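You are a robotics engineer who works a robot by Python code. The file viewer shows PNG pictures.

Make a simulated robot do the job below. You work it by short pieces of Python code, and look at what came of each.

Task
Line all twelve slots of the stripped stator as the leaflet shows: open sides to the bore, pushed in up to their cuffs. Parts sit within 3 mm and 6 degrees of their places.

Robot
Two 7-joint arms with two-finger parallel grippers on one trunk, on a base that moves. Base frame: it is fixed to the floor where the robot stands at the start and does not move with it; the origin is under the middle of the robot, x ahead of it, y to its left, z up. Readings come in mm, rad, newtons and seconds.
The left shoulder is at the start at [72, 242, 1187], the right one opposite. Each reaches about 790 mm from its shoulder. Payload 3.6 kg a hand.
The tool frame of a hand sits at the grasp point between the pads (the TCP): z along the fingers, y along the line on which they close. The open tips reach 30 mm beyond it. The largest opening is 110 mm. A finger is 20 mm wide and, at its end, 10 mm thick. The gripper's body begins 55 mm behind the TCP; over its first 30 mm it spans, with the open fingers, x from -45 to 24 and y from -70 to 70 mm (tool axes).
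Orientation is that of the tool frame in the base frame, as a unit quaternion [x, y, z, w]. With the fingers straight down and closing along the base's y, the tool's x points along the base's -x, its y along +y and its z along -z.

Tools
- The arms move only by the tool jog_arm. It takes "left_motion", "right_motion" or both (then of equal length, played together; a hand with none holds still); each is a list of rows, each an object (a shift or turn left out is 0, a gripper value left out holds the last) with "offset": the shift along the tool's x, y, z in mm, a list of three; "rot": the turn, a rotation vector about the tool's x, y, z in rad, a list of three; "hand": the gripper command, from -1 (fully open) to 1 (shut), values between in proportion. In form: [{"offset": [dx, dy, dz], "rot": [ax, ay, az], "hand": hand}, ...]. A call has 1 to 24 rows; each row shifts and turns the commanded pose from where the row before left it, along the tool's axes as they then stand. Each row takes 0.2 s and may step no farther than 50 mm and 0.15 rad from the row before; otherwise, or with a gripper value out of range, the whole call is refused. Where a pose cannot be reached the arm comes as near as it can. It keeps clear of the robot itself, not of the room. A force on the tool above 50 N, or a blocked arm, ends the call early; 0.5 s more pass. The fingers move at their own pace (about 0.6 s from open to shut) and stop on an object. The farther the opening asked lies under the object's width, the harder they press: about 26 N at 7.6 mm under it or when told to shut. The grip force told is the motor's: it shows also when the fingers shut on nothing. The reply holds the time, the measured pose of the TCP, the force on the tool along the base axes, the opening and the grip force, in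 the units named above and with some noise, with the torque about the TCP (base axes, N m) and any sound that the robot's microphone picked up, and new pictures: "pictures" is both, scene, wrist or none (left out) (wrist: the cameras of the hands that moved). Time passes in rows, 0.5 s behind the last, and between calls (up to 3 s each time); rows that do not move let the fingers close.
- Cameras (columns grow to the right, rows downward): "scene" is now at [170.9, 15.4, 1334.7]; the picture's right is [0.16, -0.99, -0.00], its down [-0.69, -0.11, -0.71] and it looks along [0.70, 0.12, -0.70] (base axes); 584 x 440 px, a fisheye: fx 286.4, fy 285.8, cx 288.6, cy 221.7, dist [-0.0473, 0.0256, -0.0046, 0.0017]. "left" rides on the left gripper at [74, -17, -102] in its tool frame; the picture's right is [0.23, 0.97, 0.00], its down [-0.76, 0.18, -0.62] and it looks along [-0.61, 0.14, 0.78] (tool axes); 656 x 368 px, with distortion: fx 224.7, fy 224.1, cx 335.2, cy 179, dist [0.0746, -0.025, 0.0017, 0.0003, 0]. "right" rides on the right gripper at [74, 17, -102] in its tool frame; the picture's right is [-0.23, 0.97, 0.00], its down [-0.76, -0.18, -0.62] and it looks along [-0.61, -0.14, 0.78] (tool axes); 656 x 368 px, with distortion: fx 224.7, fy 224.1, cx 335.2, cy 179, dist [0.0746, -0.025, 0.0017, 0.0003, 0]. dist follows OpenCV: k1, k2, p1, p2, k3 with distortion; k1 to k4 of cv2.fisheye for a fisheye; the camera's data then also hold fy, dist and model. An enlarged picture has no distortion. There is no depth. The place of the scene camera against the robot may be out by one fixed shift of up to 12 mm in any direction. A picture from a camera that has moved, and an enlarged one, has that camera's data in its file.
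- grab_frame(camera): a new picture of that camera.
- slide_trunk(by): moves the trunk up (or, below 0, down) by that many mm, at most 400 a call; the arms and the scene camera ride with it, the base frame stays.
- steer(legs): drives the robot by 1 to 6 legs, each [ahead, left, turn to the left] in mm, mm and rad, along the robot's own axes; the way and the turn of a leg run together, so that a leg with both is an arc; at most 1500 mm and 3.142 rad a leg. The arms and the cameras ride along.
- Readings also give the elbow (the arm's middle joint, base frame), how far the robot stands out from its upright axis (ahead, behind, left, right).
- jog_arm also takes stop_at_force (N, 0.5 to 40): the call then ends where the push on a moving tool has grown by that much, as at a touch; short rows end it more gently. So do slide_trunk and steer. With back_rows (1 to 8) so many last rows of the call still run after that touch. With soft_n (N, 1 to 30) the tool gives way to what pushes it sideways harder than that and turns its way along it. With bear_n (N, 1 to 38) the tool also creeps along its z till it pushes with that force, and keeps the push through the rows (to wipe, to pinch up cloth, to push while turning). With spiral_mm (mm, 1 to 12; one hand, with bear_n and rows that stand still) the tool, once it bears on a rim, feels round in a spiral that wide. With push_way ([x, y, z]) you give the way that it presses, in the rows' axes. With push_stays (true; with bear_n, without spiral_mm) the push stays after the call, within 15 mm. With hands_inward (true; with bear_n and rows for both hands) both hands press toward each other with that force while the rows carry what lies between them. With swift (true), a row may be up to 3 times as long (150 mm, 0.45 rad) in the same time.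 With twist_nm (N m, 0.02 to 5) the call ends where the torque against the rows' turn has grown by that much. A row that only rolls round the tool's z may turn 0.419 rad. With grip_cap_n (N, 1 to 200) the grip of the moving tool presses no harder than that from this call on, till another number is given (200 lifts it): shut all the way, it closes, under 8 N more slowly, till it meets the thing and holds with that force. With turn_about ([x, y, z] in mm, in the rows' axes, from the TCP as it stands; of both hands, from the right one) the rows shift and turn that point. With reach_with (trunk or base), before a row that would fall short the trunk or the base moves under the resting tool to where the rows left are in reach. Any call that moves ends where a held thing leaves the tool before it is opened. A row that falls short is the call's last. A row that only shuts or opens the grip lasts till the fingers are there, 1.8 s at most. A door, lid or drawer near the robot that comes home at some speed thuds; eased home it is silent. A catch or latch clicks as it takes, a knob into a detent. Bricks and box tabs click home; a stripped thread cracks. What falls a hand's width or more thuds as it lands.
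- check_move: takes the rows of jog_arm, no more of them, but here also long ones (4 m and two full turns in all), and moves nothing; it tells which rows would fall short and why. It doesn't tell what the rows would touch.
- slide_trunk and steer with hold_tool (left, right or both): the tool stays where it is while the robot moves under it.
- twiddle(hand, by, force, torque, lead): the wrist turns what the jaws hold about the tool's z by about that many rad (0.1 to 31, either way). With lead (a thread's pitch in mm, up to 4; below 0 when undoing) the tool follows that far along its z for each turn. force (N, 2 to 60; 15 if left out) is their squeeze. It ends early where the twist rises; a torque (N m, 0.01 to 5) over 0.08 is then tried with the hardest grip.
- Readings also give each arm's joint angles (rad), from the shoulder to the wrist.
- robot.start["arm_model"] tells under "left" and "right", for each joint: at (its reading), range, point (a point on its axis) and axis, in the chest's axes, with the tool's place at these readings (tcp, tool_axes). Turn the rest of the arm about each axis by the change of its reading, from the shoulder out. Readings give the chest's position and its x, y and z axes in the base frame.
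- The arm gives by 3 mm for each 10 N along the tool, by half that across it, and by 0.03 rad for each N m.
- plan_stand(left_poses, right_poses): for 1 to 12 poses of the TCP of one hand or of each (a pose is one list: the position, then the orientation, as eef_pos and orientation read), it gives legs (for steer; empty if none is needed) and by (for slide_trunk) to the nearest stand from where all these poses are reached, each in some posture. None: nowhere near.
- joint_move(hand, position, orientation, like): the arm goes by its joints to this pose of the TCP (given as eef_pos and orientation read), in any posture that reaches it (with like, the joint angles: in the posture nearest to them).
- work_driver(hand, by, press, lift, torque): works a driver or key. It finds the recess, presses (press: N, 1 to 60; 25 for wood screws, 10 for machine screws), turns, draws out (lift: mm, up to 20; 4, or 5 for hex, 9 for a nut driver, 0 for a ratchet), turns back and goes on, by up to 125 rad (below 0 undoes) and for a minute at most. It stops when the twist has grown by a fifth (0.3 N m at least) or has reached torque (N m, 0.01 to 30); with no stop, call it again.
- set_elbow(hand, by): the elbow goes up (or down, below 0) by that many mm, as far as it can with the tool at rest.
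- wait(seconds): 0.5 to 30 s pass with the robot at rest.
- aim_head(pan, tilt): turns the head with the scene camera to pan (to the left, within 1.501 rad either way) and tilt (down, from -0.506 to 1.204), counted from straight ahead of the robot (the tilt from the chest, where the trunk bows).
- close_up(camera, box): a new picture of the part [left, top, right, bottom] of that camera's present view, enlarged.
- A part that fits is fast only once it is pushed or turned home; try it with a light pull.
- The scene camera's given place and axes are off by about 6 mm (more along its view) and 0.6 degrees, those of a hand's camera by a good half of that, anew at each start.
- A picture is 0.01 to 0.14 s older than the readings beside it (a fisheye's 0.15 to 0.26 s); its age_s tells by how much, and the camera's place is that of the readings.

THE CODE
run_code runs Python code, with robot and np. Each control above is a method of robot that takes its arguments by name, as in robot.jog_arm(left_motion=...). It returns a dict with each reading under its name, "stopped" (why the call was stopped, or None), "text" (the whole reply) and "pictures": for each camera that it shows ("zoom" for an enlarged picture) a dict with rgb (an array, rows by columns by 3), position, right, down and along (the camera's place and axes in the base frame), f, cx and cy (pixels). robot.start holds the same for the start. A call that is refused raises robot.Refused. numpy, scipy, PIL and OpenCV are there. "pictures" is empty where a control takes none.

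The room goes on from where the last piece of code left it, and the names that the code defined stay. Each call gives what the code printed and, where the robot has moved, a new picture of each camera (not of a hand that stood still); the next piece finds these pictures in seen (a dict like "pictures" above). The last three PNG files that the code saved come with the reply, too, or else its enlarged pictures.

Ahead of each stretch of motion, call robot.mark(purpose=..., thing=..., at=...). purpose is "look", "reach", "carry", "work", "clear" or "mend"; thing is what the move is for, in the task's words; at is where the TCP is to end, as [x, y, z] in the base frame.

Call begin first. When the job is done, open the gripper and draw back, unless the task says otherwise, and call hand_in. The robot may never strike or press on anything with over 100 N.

Request:
begin()

```text
The code runs in /workdir/runs/start0.
clock: 0.0
left_eef_pos: [300.8, 177.1, 1366.4]
left_orientation: [-0.001, 1.0, -0.001, -0.001]
left_force: [0.9, -0.4, 0.5]
left_wrist_torque: [-0.01, -0.01, -0.05]
left_width: 109.9
left_gripper_force: 0.1
left_joint angles: [2.756, 0.667, -1.6, 1.709, -1.737, 2.674, -3.009]
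left_elbow: [206.5, 413.8, 1415.0]
right_eef_pos: [323.1, -127.3, 1274.5]
right_orientation: [0.0, 1.0, -0.001, -0.001]
right_force: [-0.6, 1.0, 0.2]
right_wrist_torque: [0.02, -0.01, 0.03]
right_width: 110.0
right_gripper_force: 0.0
right_joint angles: [2.402, 0.606, -1.389, 1.923, -1.698, 2.365, -2.539]
right_elbow: [281.3, -394.9, 1363.1]
trunk travel left (down, up): [-303.0, 460.0]
robot x, y, heading: [0.1, 1.3, 0.001]
stands out: [381.0, 271.0, 477.0, 461.0]
chest position: [52.5, -0.1, 1188.7]
chest axes: [[0.9894, 0.0, -0.1449], [0.0, 1.0, 0.0], [0.1449, 0.0, 0.9894]]
head pan, tilt: [0.164, 0.777]
at 0 s; pictures: scene, right, left
```

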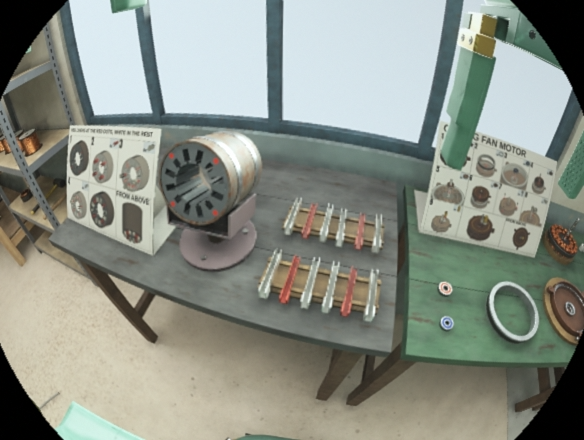

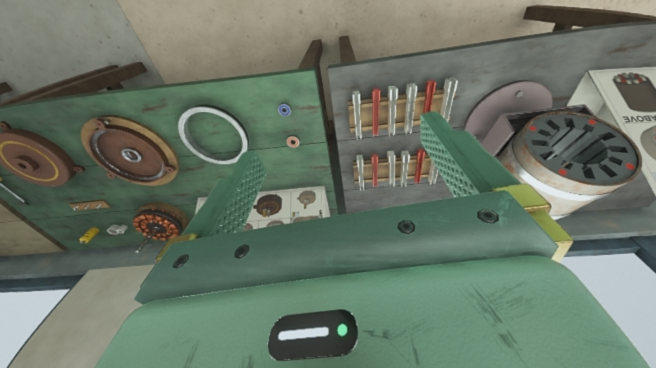

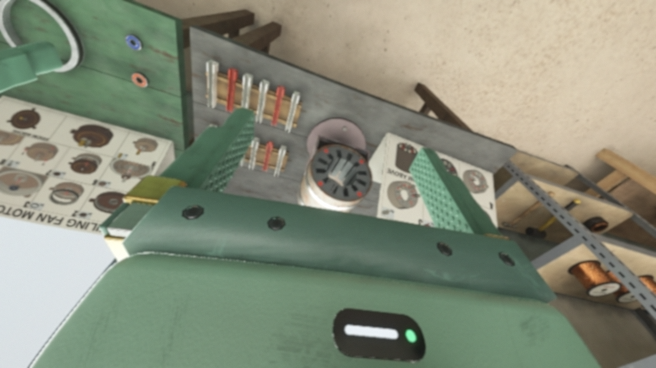

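```python
import json
print(robot.start.keys())
print(robot.start["arm_model"])
for k,v in robot.start["pictures"].items():
    print(k,{a:(b if a!='rgb' else b.shape) for a,b in v.items()})
from PIL import Image
def zoom(cam,box,name=None):
    r=robot.close_up(camera=cam,box=box)
    p=r["pictures"]["zoom"]
    if name: Image.fromarray(p["rgb"]).save(name)
    return p
z1=zoom("scene",[60,115,175,260],"z1.png")
z2=zoom("scene",[150,120,275,280],"z2.png")
z3=zoom("scene",[250,185,400,335],"z3.png")
print({a:(b if a!='rgb' else b.shape) for a,b in z1.items()})
```

```text
dict_keys(['stopped', 'text', 'clock', 'left_eef_pos', 'left_orientation', 'left_force', 'left_wrist_torque', 'left_width', 'left_gripper_force', 'left_joint angles', 'left_elbow', 'right_eef_pos', 'right_orientation', 'right_force', 'right_wrist_torque', 'right_width', 'right_gripper_force', 'right_joint angles', 'right_elbow', 'trunk travel left (down, up)', 'robot x, y, heading', 'stands out', 'chest position', 'chest axes', 'head pan, tilt', 'pictures', 'arm_model'])
{'left': {'at': [2.75535, 0.66689, -1.59994, 1.70868, -1.73748, 2.67332, -3.0086], 'range': [[-1.15192, 2.96706], [-0.40143, 2.56563], [-2.56563, 2.56563], [0.03491, 2.51327], [-2.86234, 2.86234], [-2.86234, 2.86234], [-3.00197, 3.00197]], 'point': [[19.4, 173.7, 0.2], [19.4, 241.7, 0.2], [47.1, 299.6, 68.4], [119.3, 411.8, 243.7], [148.8, 346.9, 309.1], [191.2, 177.9, 398.5], [199.1, 177.8, 344.1]], 'axis': [[0.0, -1.0, 0.0], [-0.9265, 0.0, 0.3762], [-0.2956, -0.6185, -0.728], [0.9193, 0.0229, -0.3928], [-0.2165, 0.863, -0.4565], [0.0402, 0.8593, 0.5098], [-0.1443, 0.0017, 0.9895]], 'slides': [False, False, False, False, False, False, False], 'tcp': [218.6, 177.6, 210.5], 'tool_axes': [[-0.9895, -0.0017, -0.1443], [-0.0015, 1.0, -0.002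], [0.1443, -0.0017, -0.9895]]}, 'right': {'at': [2.40122, 0.6058, -1.38876, 1.92265, -1.69733, 2.3651, -2.53998], 'range': [[-1.15192, 2.96706], [-0.40143, 2.56563], [-2.56563, 2.56563], [0.03491, 2.51327], [-2.86234, 2.86234], [-2.86234, 2.86234], [-3.00197, 3.00197]], 'point': [[19.4, -173.7, 0.2], [19.4, -241.7, 0.2], [71.3, -295.0, 57.0], [199.5, -395.8, 205.2], [220.6, -315.2, 254.3], [228.0, -128.2, 311.8], [236.0, -128.2, 257.3]], 'axis': [[0.0, -1.0, 0.0], [0.7385, 0.0, -0.6742], [0.5543, -0.5694, 0.6071], [-0.7958, -0.1488, 0.587], [0.0379, 0.9552, 0.2935], [-0.4132, 0.7138, -0.5655], [0.1443, 0.0003, -0.9895]], 'slides': [False, False, False, False, False, False, False], 'tcp': [255.4, -128.1, 123.8], 'tool_axes': [[-0.9895, -0.0006, -0.1443], [-0.0006, 1.0, 0.0002], [0.1443, 0.0003, -0.9895]]}}
scene {'position': array([ 170.9,   15.4, 1334.7]), 'right': array([ 1.628e-01, -9.867e-01, -1.000e-04]), 'down': array([-0.6915, -0.1141, -0.7133]), 'along': array([ 0.7038,  0.1162, -0.7008]), 'f': 286.4, 'cx': 288.6, 'cy': 221.7, 'fy': 285.8, 'dist': array([-0.0473,  0.0256, -0.0046,  0.0017]), 'model': 'fisheye', 'age_s': 0.23, 'rgb': (440, 584, 3)}
right {'position': array([ 248.6, -110. , 1376. ]), 'right': array([ 0.226 ,  0.9742, -0.0017]), 'down': array([ 0.7618, -0.1756,  0.6236]), 'along': array([ 0.6072, -0.1423, -0.7817]), 'f': 224.7, 'cx': 335.2, 'cy': 179.0, 'fy': 224.1, 'dist': array([ 0.0746, -0.025 ,  0.0017,  0.0003,  0.    ]), 'model': 'radial', 'age_s': 0.094, 'rgb': (368, 656, 3)}
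left {'position': array([ 226.1,  158.7, 1468.2]), 'right': array([-0.2297,  0.9732, -0.0018]), 'down': array([0.7621, 0.181 , 0.6216]), 'along': array([ 0.6052,  0.1414, -0.7833]), 'f': 224.7, 'cx': 335.2, 'cy': 179.0, 'fy': 224.1, 'dist': array([ 0.0746, -0.025 ,  0.0017,  0.0003,  0.    ]), 'model': 'radial', 'age_s': 0.109, 'rgb': (368, 656, 3)}
{'position': array([ 170.9,   15.4, 1334.7]), 'right': array([ 1.628e-01, -9.867e-01, -1.000e-04]), 'down': array([-0.6915, -0.1141, -0.7133]), 'along': array([ 0.7038,  0.1162, -0.7008]), 'f': 809.2, 'cx': 927.5, 'cy': 435.9, 'age_s': 0.23, 'rgb': (584, 584, 3)}
at 0 s; pictures: z1.png, z2.png, z3.png
```

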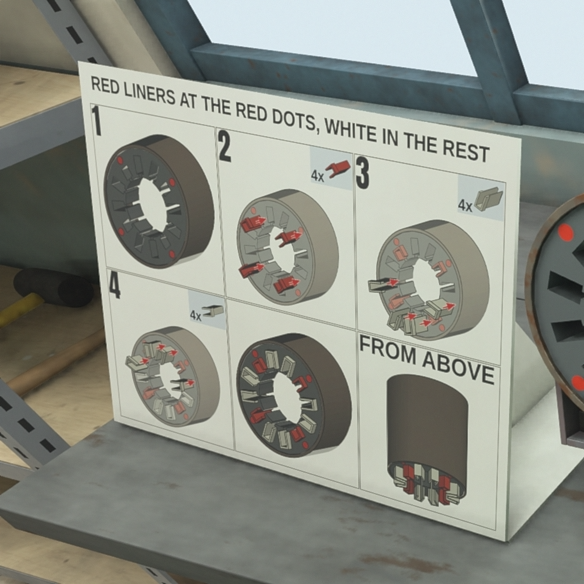

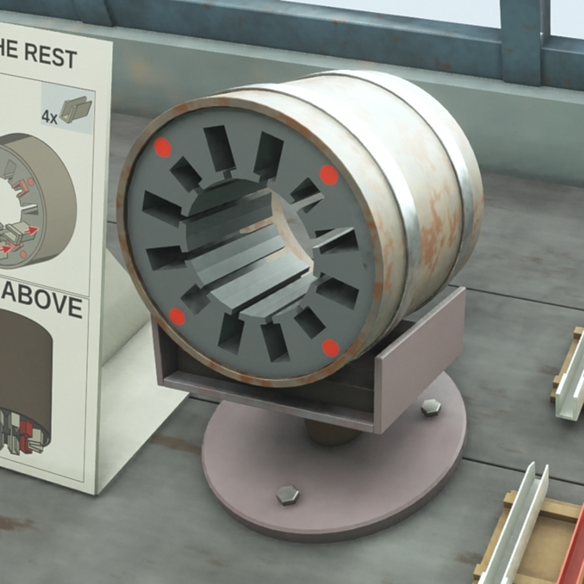

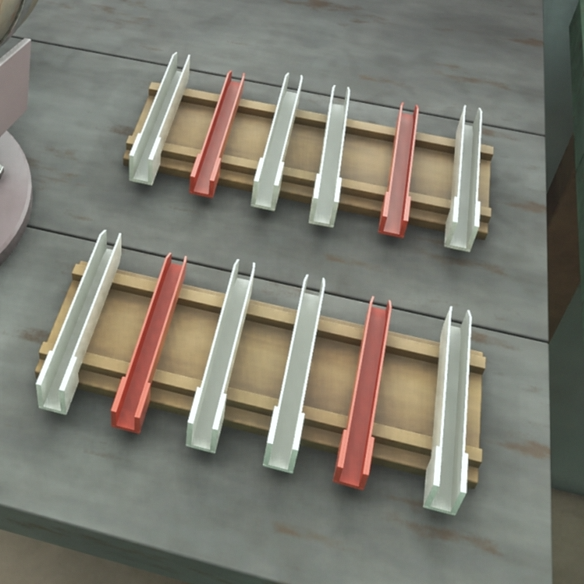

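```python
z1=zoom("scene",[84,140,124,190],"z1.png")
z2=zoom("scene",[114,140,164,195],"z2.png")
z3=zoom("scene",[64,175,118,235],"z3.png")
```

```text
at 0 s; pictures: z1.png, z2.png, z3.png
```

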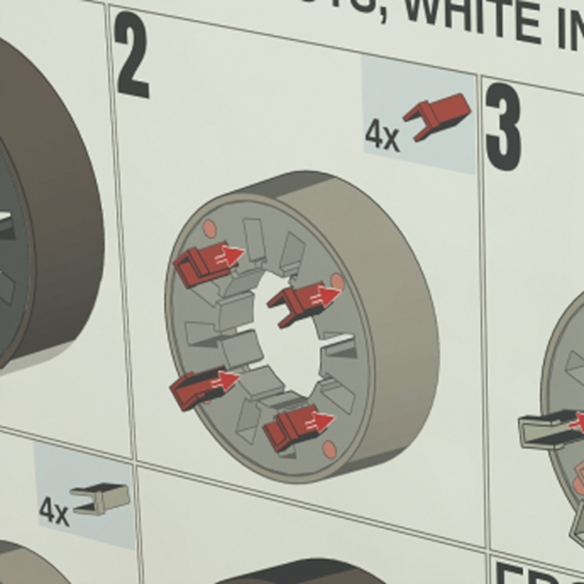

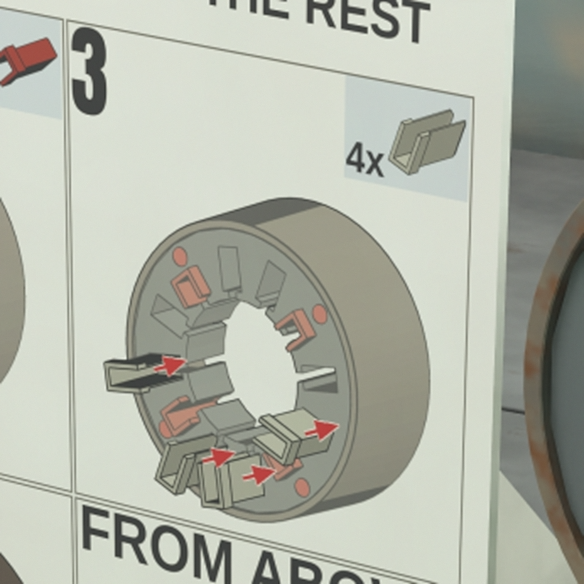

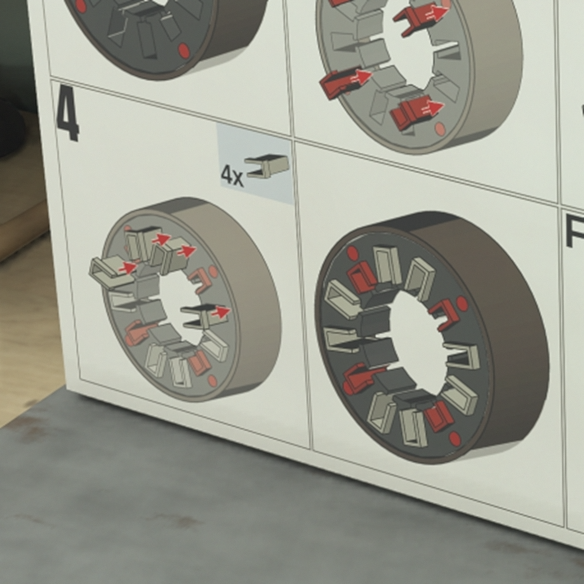

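```python
z1=zoom("scene",[110,190,160,250],"z1.png")
zs=zoom("scene",[155,138,240,230],"z2.png")
z3=zoom("scene",[295,250,385,330],"z3.png")
print({a:(b if a!='rgb' else b.shape) for a,b in zs.items()})
```

```text
{'position': array([ 170.9,   15.4, 1334.7]), 'right': array([ 1.628e-01, -9.867e-01, -1.000e-04]), 'down': array([-0.6915, -0.1141, -0.7133]), 'along': array([ 0.7038,  0.1162, -0.7008]), 'f': 1608.1, 'cx': 854.4, 'cy': 532.8, 'age_s': 0.23, 'rgb': (584, 584, 3)}
at 0 s; pictures: z1.png, z2.png, z3.png
```

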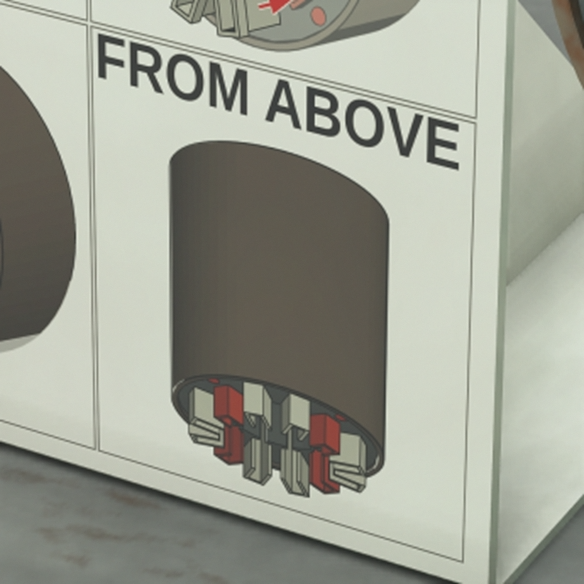

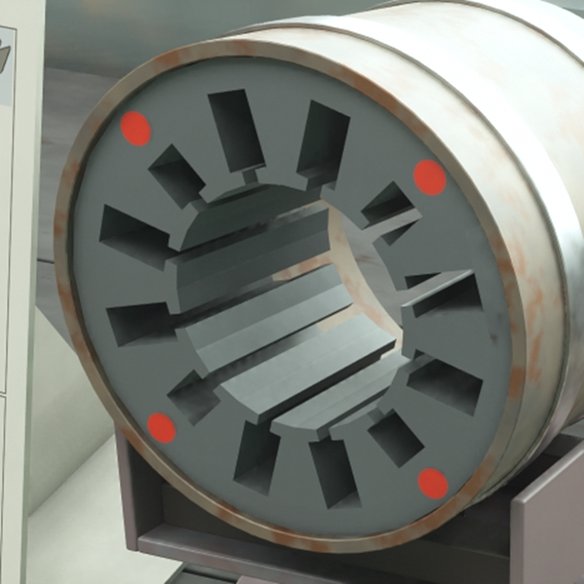

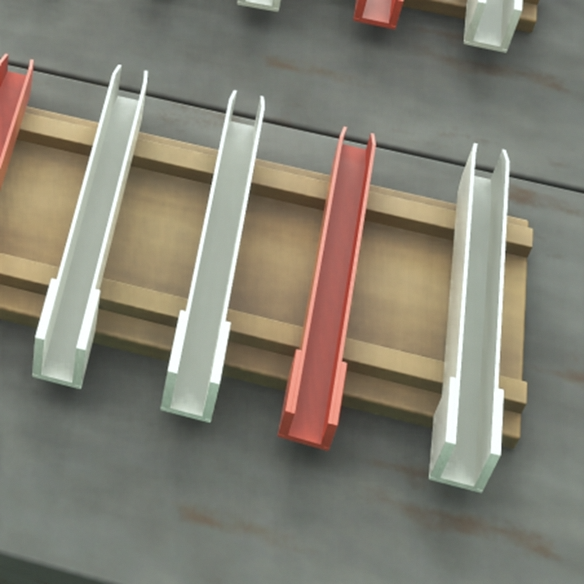

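```python
zr=zoom("right",[515,100,650,195],"z1.png")
zl=zoom("left",[300,130,385,215],"z2.png")
zr2=zoom("right",[340,70,465,195],"z3.png")
for z in (zr,zl,zr2): print({a:(b if a!='rgb' else b.shape) for a,b in z.items()})
```

```text
{'position': array([ 248.6, -110. , 1376. ]), 'right': array([ 0.226 ,  0.9742, -0.0017]), 'down': array([ 0.7618, -0.1756,  0.6236]), 'along': array([ 0.6072, -0.1423, -0.7817]), 'f': 913.6, 'cx': -632.1, 'cy': 310.8, 'age_s': 0.094, 'rgb': (373, 656, 3)}
{'position': array([ 226.1,  158.7, 1468.2]), 'right': array([-0.2297,  0.9732, -0.0018]), 'down': array([0.7621, 0.181 , 0.6216]), 'along': array([ 0.6052,  0.1414, -0.7833]), 'f': 985.9, 'cx': 296.1, 'cy': 215.0, 'age_s': 0.109, 'rgb': (373, 656, 3)}
{'position': array([ 248.6, -110. , 1376. ]), 'right': array([ 0.226 ,  0.9742, -0.0017]), 'down': array([ 0.7618, -0.1756,  0.6236]), 'along': array([ 0.6072, -0.1423, -0.7817]), 'f': 676.7, 'cx': 129.7, 'cy': 324.7, 'age_s': 0.094, 'rgb': (373, 656, 3)}
at 0 s; pictures: z1.png, z2.png, z3.png
```

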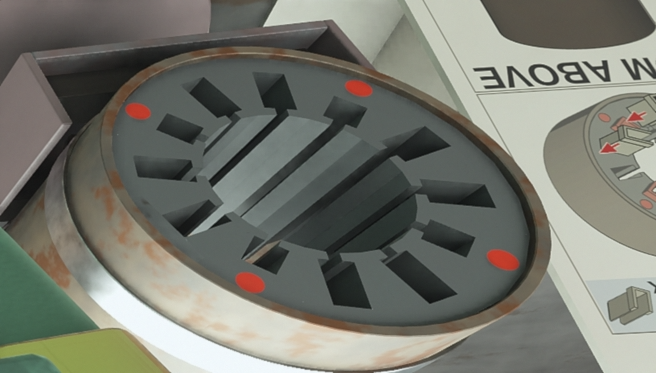

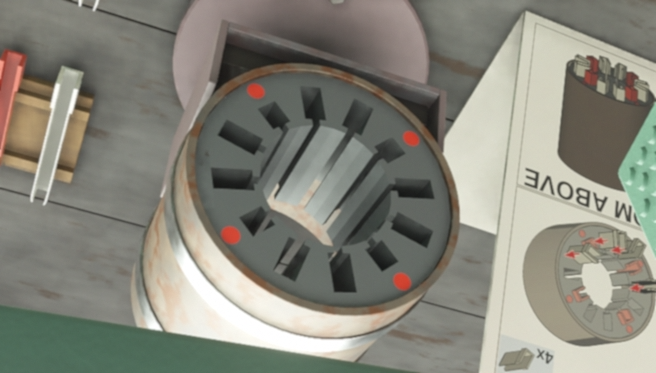

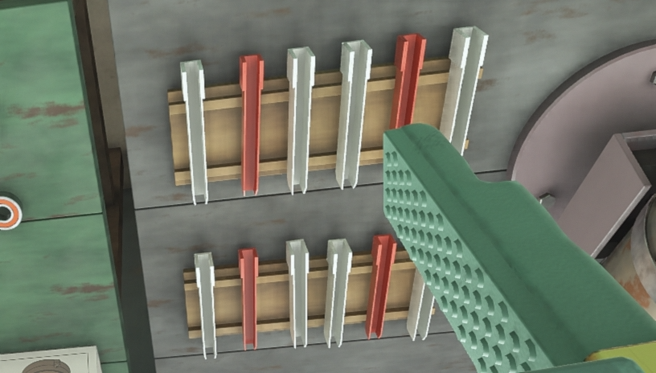

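```python
import cv2
from scipy import ndimage as ndi
from scipy.spatial.transform import Rotation as Rot
from scipy.optimize import least_squares
np.set_printoptions(precision=3,suppress=True,linewidth=150)
def camR(p):
    R=np.array([p['right'],p['down'],p['along']],float).T
    u,s,vt=np.linalg.svd(R); return u@vt
def ray(p,uv):
    uv=np.array(uv,float)
    if 'dist' in p and p.get('dist') is not None:
        K=np.array([[p['f'],0,p['cx']],[0,p.get('fy',p['f']),p['cy']],[0,0,1]])
        if p['model']=='fisheye': x=cv2.fisheye.undistortPoints(uv.reshape(1,1,2),K,np.array(p['dist']).reshape(4,1)).ravel()
        else: x=cv2.undistortPoints(uv.reshape(1,1,2),K,np.array(p['dist'])).ravel()
    else: x=np.array([(uv[0]-p['cx'])/p['f'],(uv[1]-p['cy'])/p['f']])
    d=camR(p)@np.array([x[0],x[1],1]); return np.array(p['position'],float),d/np.linalg.norm(d)
def proj(p,X):
    X=np.atleast_2d(np.array(X,float)); c=(X-p['position'])@camR(p)
    if 'dist' in p and p.get('dist') is not None:
        K=np.array([[p['f'],0,p['cx']],[0,p.get('fy',p['f']),p['cy']],[0,0,1]])
        if p['model']=='fisheye': return cv2.fisheye.projectPoints(c.reshape(-1,1,3),np.zeros(3),np.zeros(3),K,np.array(p['dist']).reshape(4,1))[0].reshape(-1,2)
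        return cv2.projectPoints(c.reshape(-1,1,3),np.zeros(3),np.zeros(3),K,np.array(p['dist']))[0].reshape(-1,2)
    return np.c_[c[:,0]/c[:,2]*p['f']+p['cx'],c[:,1]/c[:,2]*p['f']+p['cy']]
def tri(obs):
    A=np.zeros((3,3));b=np.zeros(3);rs=[ray(p,uv) for p,uv in obs]
    for o,d in rs:
        M=np.eye(3)-np.outer(d,d);A+=M;b+=M@o
    X=np.linalg.solve(A,b)
    return X,np.array([np.linalg.norm(np.cross(X-o,d)) for o,d in rs])
def reddots(p,amin=60):
    im=p['rgb'].astype(float); m=(im[...,0]>150)&(im[...,0]>2.2*im[...,1])&(im[...,0]>2.2*im[...,2])
    l,n=ndi.label(m);out=[]
    for i in range(1,n+1):
        yy,xx=np.nonzero(l==i)
        if len(yy)>amin: out.append((xx.mean(),yy.mean(),len(yy)))
    return np.array(out)
for z in (zs,zr,zl): print(reddots(z))
def near(a,uv): return a[np.argmin(np.linalg.norm(a[:,:2]-uv,axis=1)),:2]
D={'UL':[(135,128),(502,260),(402,281)],'UR':[(429,177),(250,283),(231,235)],'LR':[(432,483),(138,111),(255,91)],'LL':[(161,428),(358,88),(411,138)]}
dots={}
for k,v in D.items():
    X,e=tri([(z,near(reddots(z),uv)) for z,uv in zip((zs,zr,zl),v)]);dots[k]=X;print(k,X,e)
P=np.array(list(dots.values()));c=P.mean(0);u,s,vt=np.linalg.svd(P-c);print(c,vt,s,np.linalg.norm(P-c,axis=1))
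```

```text
[[135.267 128.124 703.   ]
 [429.357 177.109 779.   ]
 [160.879 427.439 556.   ]
 [432.475 483.154 615.   ]]
[[358.333  87.789 279.   ]
 [137.458 110.784 264.   ]
 [502.535 259.347 415.   ]
 [249.679 282.126 389.   ]]
[[255.287  90.541 157.   ]
 [410.624 138.064 141.   ]
 [230.2   234.657 210.   ]
 [401.702 281.188 191.   ]]
UL [ 563.247  296.458 1074.77 ] [7.449 6.24  1.679]
UR [ 553.688  200.345 1073.73 ] [6.864 5.599 1.803]
LR [520.77  204.246 981.69 ] [7.125 5.516 2.064]
LL [530.326 300.375 983.175] [7.798 6.235 1.905]
[ 542.008  250.356 1028.341] [[-0.351 -0.208 -0.913]
 [ 0.01   0.974 -0.226]
 [-0.936  0.089  0.34 ]] [97.692 96.53   0.078] [68.79  68.54  68.946 68.399]
at 0 s; pictures: none, as the robot has not moved
```

```python
def pnp(p,obj,img):
    K=np.array([[p['f'],0,p['cx']],[0,p['f'],p['cy']],[0,0,1]])
    ok,rv,tv=cv2.solvePnP(np.array(obj,float),np.array(img,float),K,None,flags=cv2.SOLVEPNP_IPPE)
    rv,tv=cv2.solvePnPRefineLM(np.array(obj,float),np.array(img,float),K,None,rv,tv)
    R=camR(p)@cv2.Rodrigues(rv)[0]; t=camR(p)@tv.ravel()+p['position']; return R,t
a=68.67/np.sqrt(2)
# stator frame: X right (seen from front), Y down, Z into the stator
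obj={'UL':(-a,-a,0),'UR':(a,-a,0),'LR':(a,a,0),'LL':(-a,a,0)}
poses={}
for i,z in enumerate((zs,zr,zl)):
    R,t=pnp(z,[obj[k] for k in D],[near(reddots(z),D[k][i]) for k in D]);poses[i]=(R,t);print(R,t)
def rectify(p,R,t,half=85,s=6,cen=(0,0),z=0):
    n=int(2*half*s); g=(np.arange(n)-n/2+.5)/s
    X,Y=np.meshgrid(g+cen[0],g+cen[1]);P=t+np.c_[X.ravel(),Y.ravel(),np.full(n*n,z)]@R.T
    uv=proj(p,P).reshape(n,n,2).astype(np.float32)
    return cv2.remap(p['rgb'],uv[...,0],uv[...,1],cv2.INTER_CUBIC)
im=rectify(zs,*poses[0]);Image.fromarray(im).save('z1.png')
za=zoom("scene",[335,262,395,325],"z2.png")
zb=zoom("right",[343,80,403,142],"z3.png")
for z in (za,zb): print({a:(b if a!='rgb' else b.shape) for a,b in z.items()})
```

```text
[[-0.108 -0.347  0.932]
 [-0.994  0.045 -0.098]
 [-0.008 -0.937 -0.349]] [ 539.556  253.792 1035.814]
[[-0.107 -0.339  0.935]
 [-0.994  0.036 -0.101]
 [ 0.001 -0.94  -0.341]] [ 542.807  246.255 1024.226]
[[-0.116 -0.341  0.933]
 [-0.993  0.033 -0.111]
 [ 0.008 -0.939 -0.343]] [ 540.696  249.47  1027.543]
{'position': array([ 170.9,   15.4, 1334.7]), 'right': array([ 0.163, -0.987, -0.   ]), 'down': array([-0.692, -0.114, -0.713]), 'along': array([ 0.704,  0.116, -0.701]), 'f': 2178.6, 'cx': -339.4, 'cy': -303.9, 'age_s': 0.23, 'rgb': (584, 584, 3)}
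{'position': array([ 248.6, -110. , 1376. ]), 'right': array([ 0.226,  0.974, -0.002]), 'down': array([ 0.762, -0.176,  0.624]), 'along': array([ 0.607, -0.142, -0.782]), 'f': 1368.0, 'cx': 99.7, 'cy': 597.5, 'age_s': 0.094, 'rgb': (373, 656, 3)}
at 0 s; pictures: z1.png, z2.png, z3.png
```

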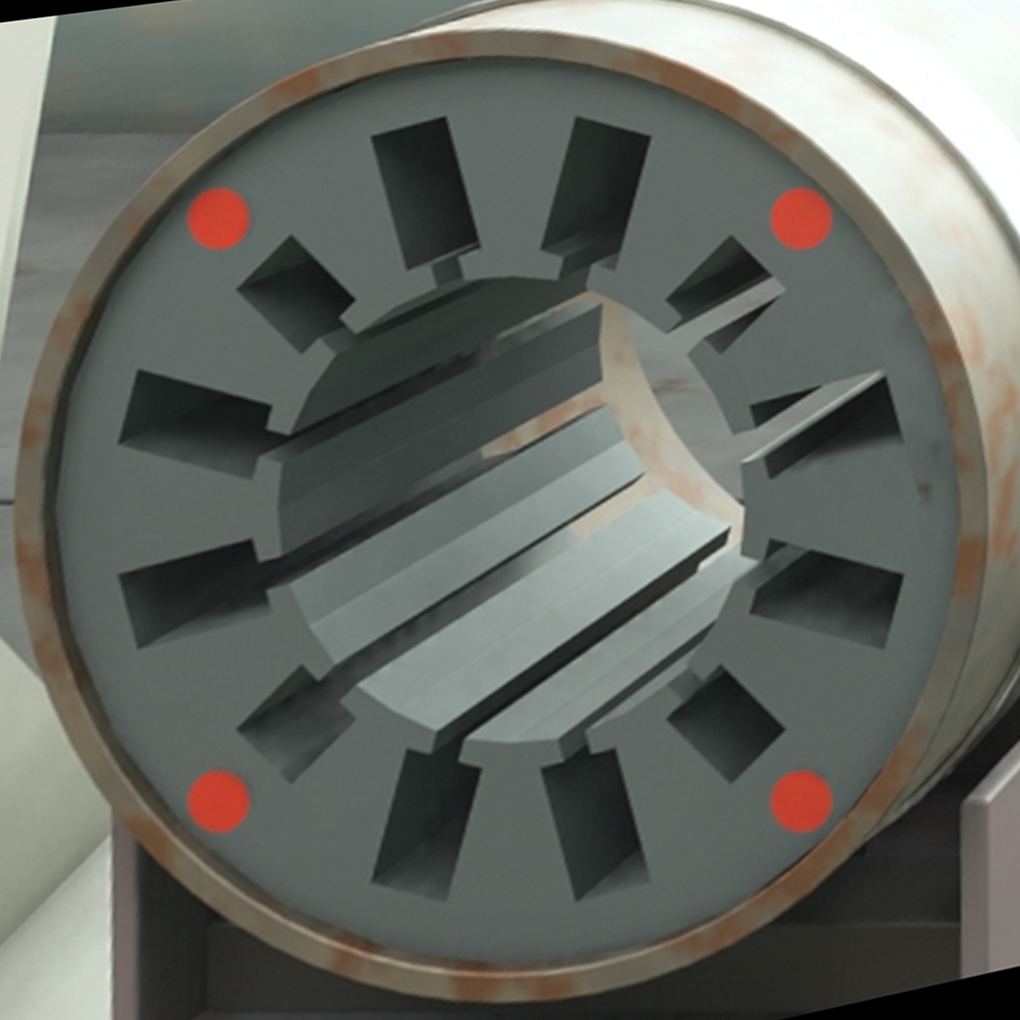

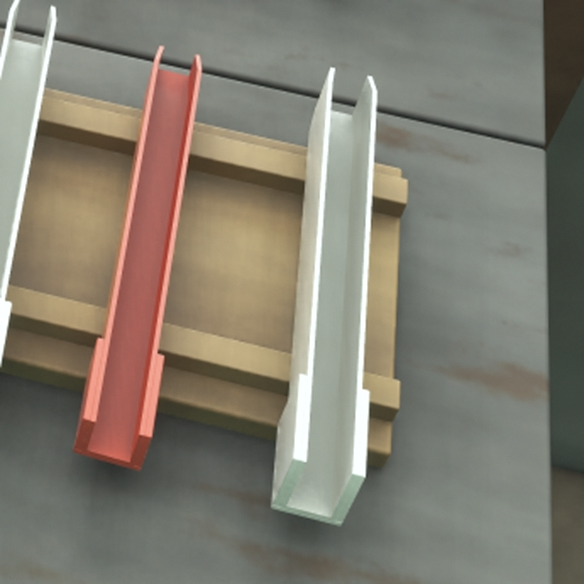

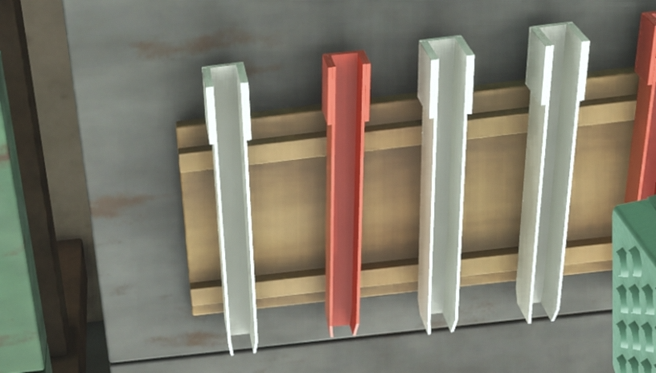

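```python
zc=zoom("scene",[252,243,327,318],"z1.png")
zd=zoom("scene",[275,185,345,250],"z2.png")
ze=zoom("scene",[328,198,392,258],"z3.png")
for z in (zc,zd,ze): print({a:(b if a!='rgb' else b.shape) for a,b in z.items()})
```

```text
{'position': array([ 170.9,   15.4, 1334.7]), 'right': array([ 0.163, -0.987, -0.   ]), 'down': array([-0.692, -0.114, -0.713]), 'along': array([ 0.704,  0.116, -0.701]), 'f': 2084.4, 'cx': 284.5, 'cy': -155.6, 'age_s': 0.23, 'rgb': (584, 584, 3)}
{'position': array([ 170.9,   15.4, 1334.7]), 'right': array([ 0.163, -0.987, -0.   ]), 'down': array([-0.692, -0.114, -0.713]), 'along': array([ 0.704,  0.116, -0.701]), 'f': 2178.6, 'cx': 124.7, 'cy': 324.8, 'age_s': 0.23, 'rgb': (584, 584, 3)}
{'position': array([ 170.9,   15.4, 1334.7]), 'right': array([ 0.163, -0.987, -0.   ]), 'down': array([-0.692, -0.114, -0.713]), 'along': array([ 0.704,  0.116, -0.701]), 'f': 2178.6, 'cx': -275.4, 'cy': 240.5, 'age_s': 0.23, 'rgb': (584, 584, 3)}
at 0 s; pictures: z1.png, z2.png, z3.png
```

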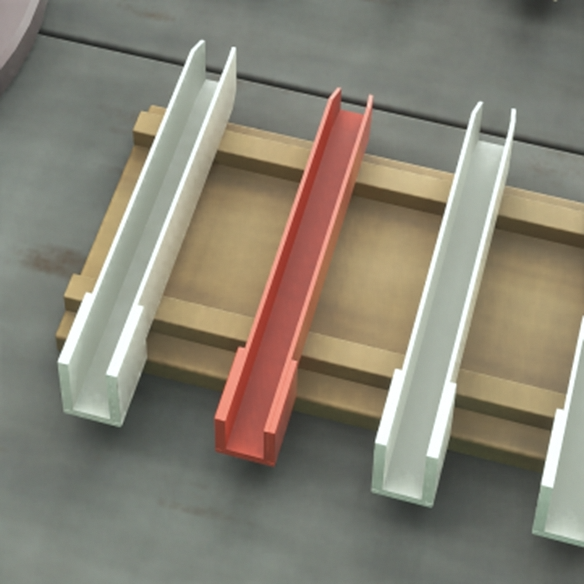

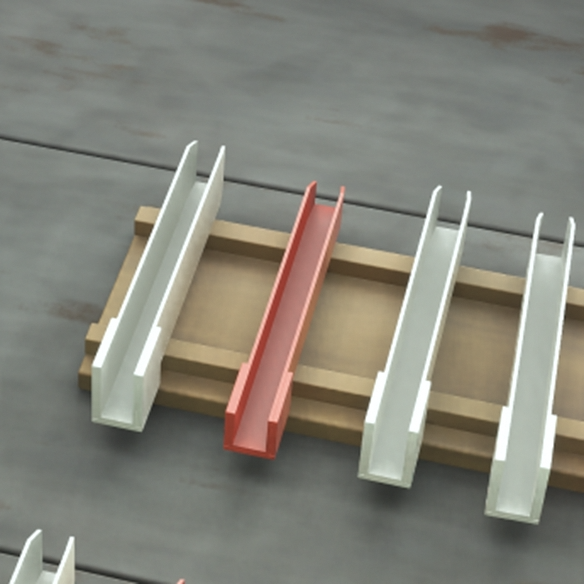

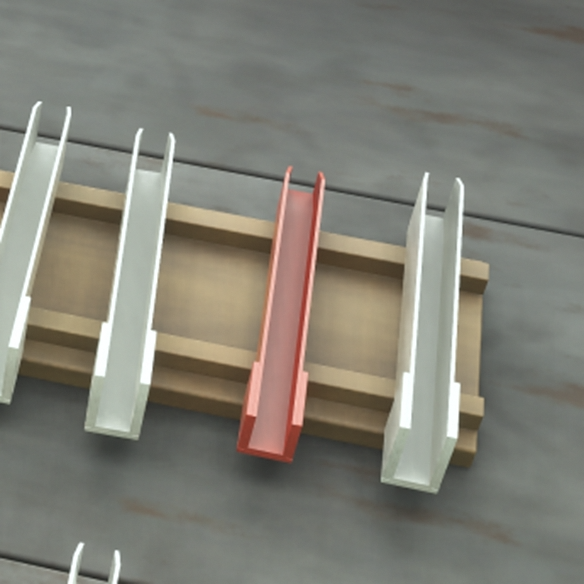

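```python
zf=zoom("right",[352,138,430,198],"z1.png")
zg=zoom("left",[198,55,308,135],"z2.png")
zh=zoom("right",[385,72,465,137],"z3.png")
for z in (zf,zg,zh): print({a:(b if a!='rgb' else b.shape) for a,b in z.items()})
```

```text
{'position': array([ 248.6, -110. , 1376. ]), 'right': array([ 0.226,  0.974, -0.002]), 'down': array([ 0.762, -0.176,  0.624]), 'along': array([ 0.607, -0.142, -0.782]), 'f': 1394.1, 'cx': -14.6, 'cy': 254.7, 'age_s': 0.094, 'rgb': (373, 656, 3)}
{'position': array([ 226.1,  158.7, 1468.2]), 'right': array([-0.23 ,  0.973, -0.002]), 'down': array([0.762, 0.181, 0.622]), 'along': array([ 0.605,  0.141, -0.783]), 'f': 1061.9, 'cx': 707.5, 'cy': 577.1, 'age_s': 0.109, 'rgb': (373, 656, 3)}
{'position': array([ 248.6, -110. , 1376. ]), 'right': array([ 0.226,  0.974, -0.002]), 'down': array([ 0.762, -0.176,  0.624]), 'along': array([ 0.607, -0.142, -0.782]), 'f': 1303.3, 'cx': -182.1, 'cy': 612.6, 'age_s': 0.094, 'rgb': (373, 656, 3)}
at 0 s; pictures: z1.png, z2.png, z3.png
```

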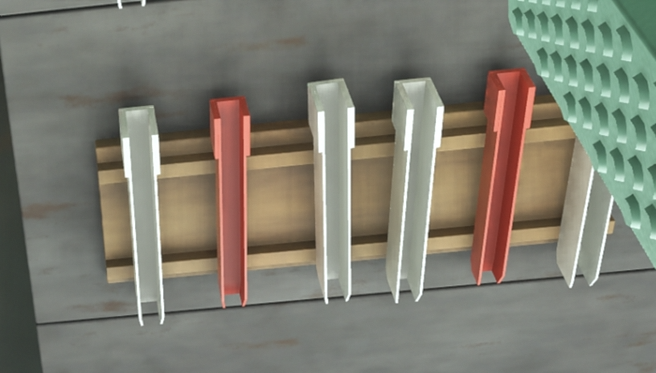

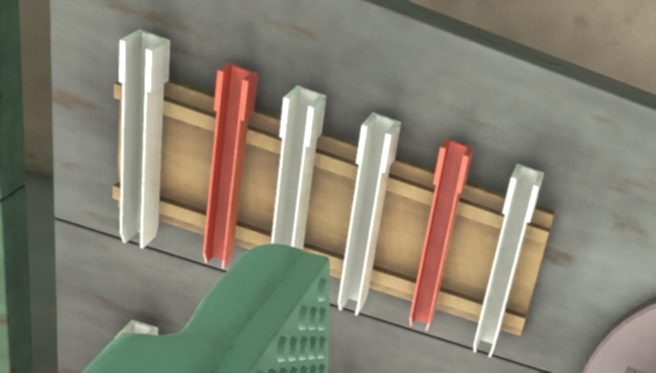

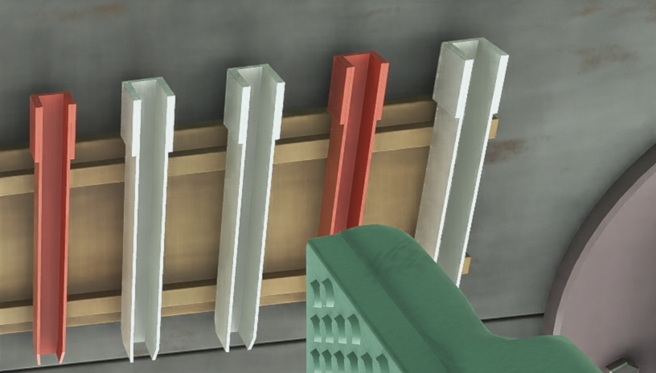

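```python
OB=[]
def add(cam,z,name,s):
    for it in s.split(';'):
        k,u,v=it.split();OB.append((cam,z,name,k,np.array([float(u),float(v)])-.5))
add('s',zc,'N0','BL 63 412;BR 121 426;TL 58 362;TR 117 376;FL 87 293;FR 143 308;PL 203 41;PR 234 47')
add('s',zc,'N1','BL 216 451;BR 274 466;TL 215 418;TR 275 433;FL 238 348;FR 298 362;PL 339 88;PR 371 95')
add('s',zc,'N2','BL 372 490;BR 433 506;TL 374 443;TR 437 459;FL 394 370;FR 456 384;PL 480 101;PR 514 109')
add('s',za,'N4','BL 74 452;BR 140 470;TL 82 420;TR 152 437;FL 97 338;FR 165 355;PL 162 46;PR 198 55')
add('s',za,'N5','BL 272 507;BR 340 524;TL 294 461;TR 365 476;FL 300 375;FR 369 392;PL 333 68;PR 370 76')
add('s',zd,'F0','BL 93 421;BR 141 431;TL 92 364;TR 145 375;FL 109 318;FR 160 328;PL 194 141;PR 224 146')
add('s',zd,'F1','BL 224 448;BR 274 459;TL 226 412;TR 278 423;FL 241 364;FR 292 373;PL 314 181;PR 343 186')
add('s',zd,'F2','BL 359 477;BR 410 488;TL 364 422;TR 419 432;FL 377 372;FR 431 382;PL 438 186;PR 469 191')
add('s',zd,'F3','BL 486 513;BR 538 523;TL 494 458;TR 550 470;FL 502 407;FR 557 417;PL 541 212;PR 572 217')
add('s',ze,'F4','BL 237 451;BR 292 461;TL 246 415;TR 303 425;FL 253 361;FR 308 371;PL 290 166;PR 322 172')
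add('s',ze,'F5','BL 382 481;BR 437 492;TL 398 427;TR 458 438;FL 403 373;FR 460 384;PL 427 173;PR 459 178')
add('r',zb,'N5','TL 248 84;TR 204 88;FL 252 140;FR 209 144;PL 255 353;PR 232 355;BL 243 62;BR 202 67')
add('r',zb,'N4','TL 371 65;TR 327 68;BL 363 51;BR 323 54;FL 369 122;FR 327 125;PL 355 335;PR 332 337')
add('r',zb,'N3','TL 475 55;TR 430 59;BL 461 36;BR 419 40;FL 472 113;FR 429 118;PL 453 332;PR 429 334')
add('r',zb,'N2','TL 589 41;TR 545 46;BL 571 21;BR 529 26;FL 584 100;FR 541 105;PL 553 321;PR 530 323')
add('r',zh,'N1','TL 389 63;TR 346 68;BL 374 52;BR 334 56;FL 381 119;FR 340 124')
add('r',zh,'N0','TL 508 55;TR 465 60;BL 483 37;BR 442 42;FL 498 113;FR 456 118')
add('r',zf,'F5','TL 159 135;TR 122 138;BL 153 106;BR 119 109;FL 161 175;FR 125 178;PL 162 323;PR 142 325')
add('r',zf,'F4','TL 250 116;TR 214 119;BL 244 97;BR 210 100;FL 250 156;FR 215 158;PL 244 306;PR 224 308')
add('r',zf,'F3','TL 354 108;TR 317 111;BL 343 79;BR 308 82;PL 348 301;PR 327 303')
add('r',zf,'F2','TL 443 107;TR 406 110;BL 429 77;BR 394 80;PL 417 301;PR 396 303')
add('r',zf,'F1','TL 534 87;TR 497 91;BL 522 69;BR 487 72;PL 498 283;PR 477 285')
add('l',zg,'N5','TL 155 50;TR 119 41;BL 170 39;BR 137 29;PL 142 248;PR 125 243')
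add('l',zg,'N4','TL 250 81;TR 216 72;BL 259 73;BR 227 64')
add('l',zg,'N0','TL 540 186;TR 510 178;BL 544 172;BR 516 165;PL 491 356;PR 476 352')
add('l',zg,'N1','TL 469 157;TR 439 149;BL 473 148;BR 444 140;PL 428 331;PR 412 326')
add('l',zg,'N2','TL 392 134;TR 360 126;BL 401 121;BR 371 113;PL 357 315;PR 340 310')
names=[a+str(i) for a in 'NF' for i in range(6)]
isred=lambda n:n[1] in '14'
def corr(p,c):
    q=dict(p);R=Rot.from_rotvec(c[3:]).as_matrix()@camR(p)
    q['position']=np.array(p['position'])+c[:3];q['right'],q['down'],q['along']=R.T;return q
def lp(k,red,d):
    Wc,Lc,L,wt,Hw,Hr,dt=d;H=Hr if red else Hw;s=1 if k[1]=='L' else -1
    return {'B':(0,s*Wc/2,0),'T':(0,s*Wc/2,H),'F':(Lc,s*Wc/2,H),'P':(L,s*wt/2,H-dt)}[k[0]]
R0,t0=poses[2]
dob=[(c,z,[near(reddots(z),D[k][i]) for k in D]) for i,(c,z) in enumerate(zip('srl',(zs,zr,zl)))]
def res(x):
    C={'s':x[0:6],'r':x[6:12],'l':x[12:18]};d=x[18:25];zz=x[25];Ls=x[26:62].reshape(12,3);S=x[62:69]
    r=[];cache={}
    for cam,z,n,k,uv in OB:
        if id(z) not in cache: cache[id(z)]=corr(z,C[cam])
        a=Ls[names.index(n)];P=Rot.from_euler('z',a[2]).apply(lp(k,isred(n),d))+[a[0],a[1],zz]
        r+=list((proj(cache[id(z)],P)[0]-uv)/1.0)
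    P=t0+S[:3]+(np.array([obj[k] for k in D])*S[6])@(Rot.from_rotvec(S[3:6]).as_matrix()@R0).T
    for cam,z,uv in dob: r+=list((proj(corr(z,C[cam]),P)-uv).ravel()/.3)
    r+=list(C['s']/[7,7,7,.006,.006,.006])+list(C['r']/[2,2,2,.0035,.0035,.0035])+list(C['l']/[2,2,2,.0035,.0035,.0035])
    return np.array(r)
x0=np.r_[np.zeros(18),[16,25,105,9,22,15,2],860,np.array([[450+150*(n[0]=='F'),120-40*int(n[1]),0] for n in names]).ravel(),np.zeros(6),1]
s=least_squares(res,x0,x_scale='jac',loss='soft_l1');x=s.x
print(np.sqrt(np.mean(s.fun**2)));print(x[:18].reshape(3,6));print(x[18:26])
for n,a in zip(names,x[26:62].reshape(12,3)):print(n,a[:2],np.degrees(a[2]))
print(t0+x[62:65],Rot.from_rotvec(x[65:68]).as_matrix()@R0,x[68]);xb=x.copy()
```

```text
0.7377789919911777
[[ -1.009  -1.498 -11.564  -0.006  -0.007  -0.001]
 [ -0.359   0.047   0.866   0.004  -0.     -0.002]
 [  0.446   0.072  -0.309   0.008  -0.004   0.004]]
[ 16.085  21.659 115.772   9.961  24.238  16.23    2.578 829.259]
N0 [448.242 107.709] -6.217612194158001
N1 [443.692  65.818] -6.127972682507683
N2 [438.933  24.057] -6.174414686021074
N3 [434.204 -17.716] -6.269952742491597
N4 [431.162 -54.885] -7.766714887689928
N5 [ 424.925 -101.432] -6.208204473509155
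F0 [627.62   88.072] -6.189048559170551
F1 [622.835  45.996] -6.165627651617456
F2 [618.034   4.234] -6.106119715155159
F3 [609.892 -34.31 ] -3.8226334263687916
F4 [608.938 -79.283] -6.246100273830929
F5 [ 604.049 -120.963] -6.321468312444476
[ 551.685  256.977 1016.641] [[-0.109 -0.339  0.934]
 [-0.994  0.04  -0.102]
 [-0.003 -0.94  -0.342]] 1.028864033344106
at 0 s; pictures: none, as the robot has not moved
```

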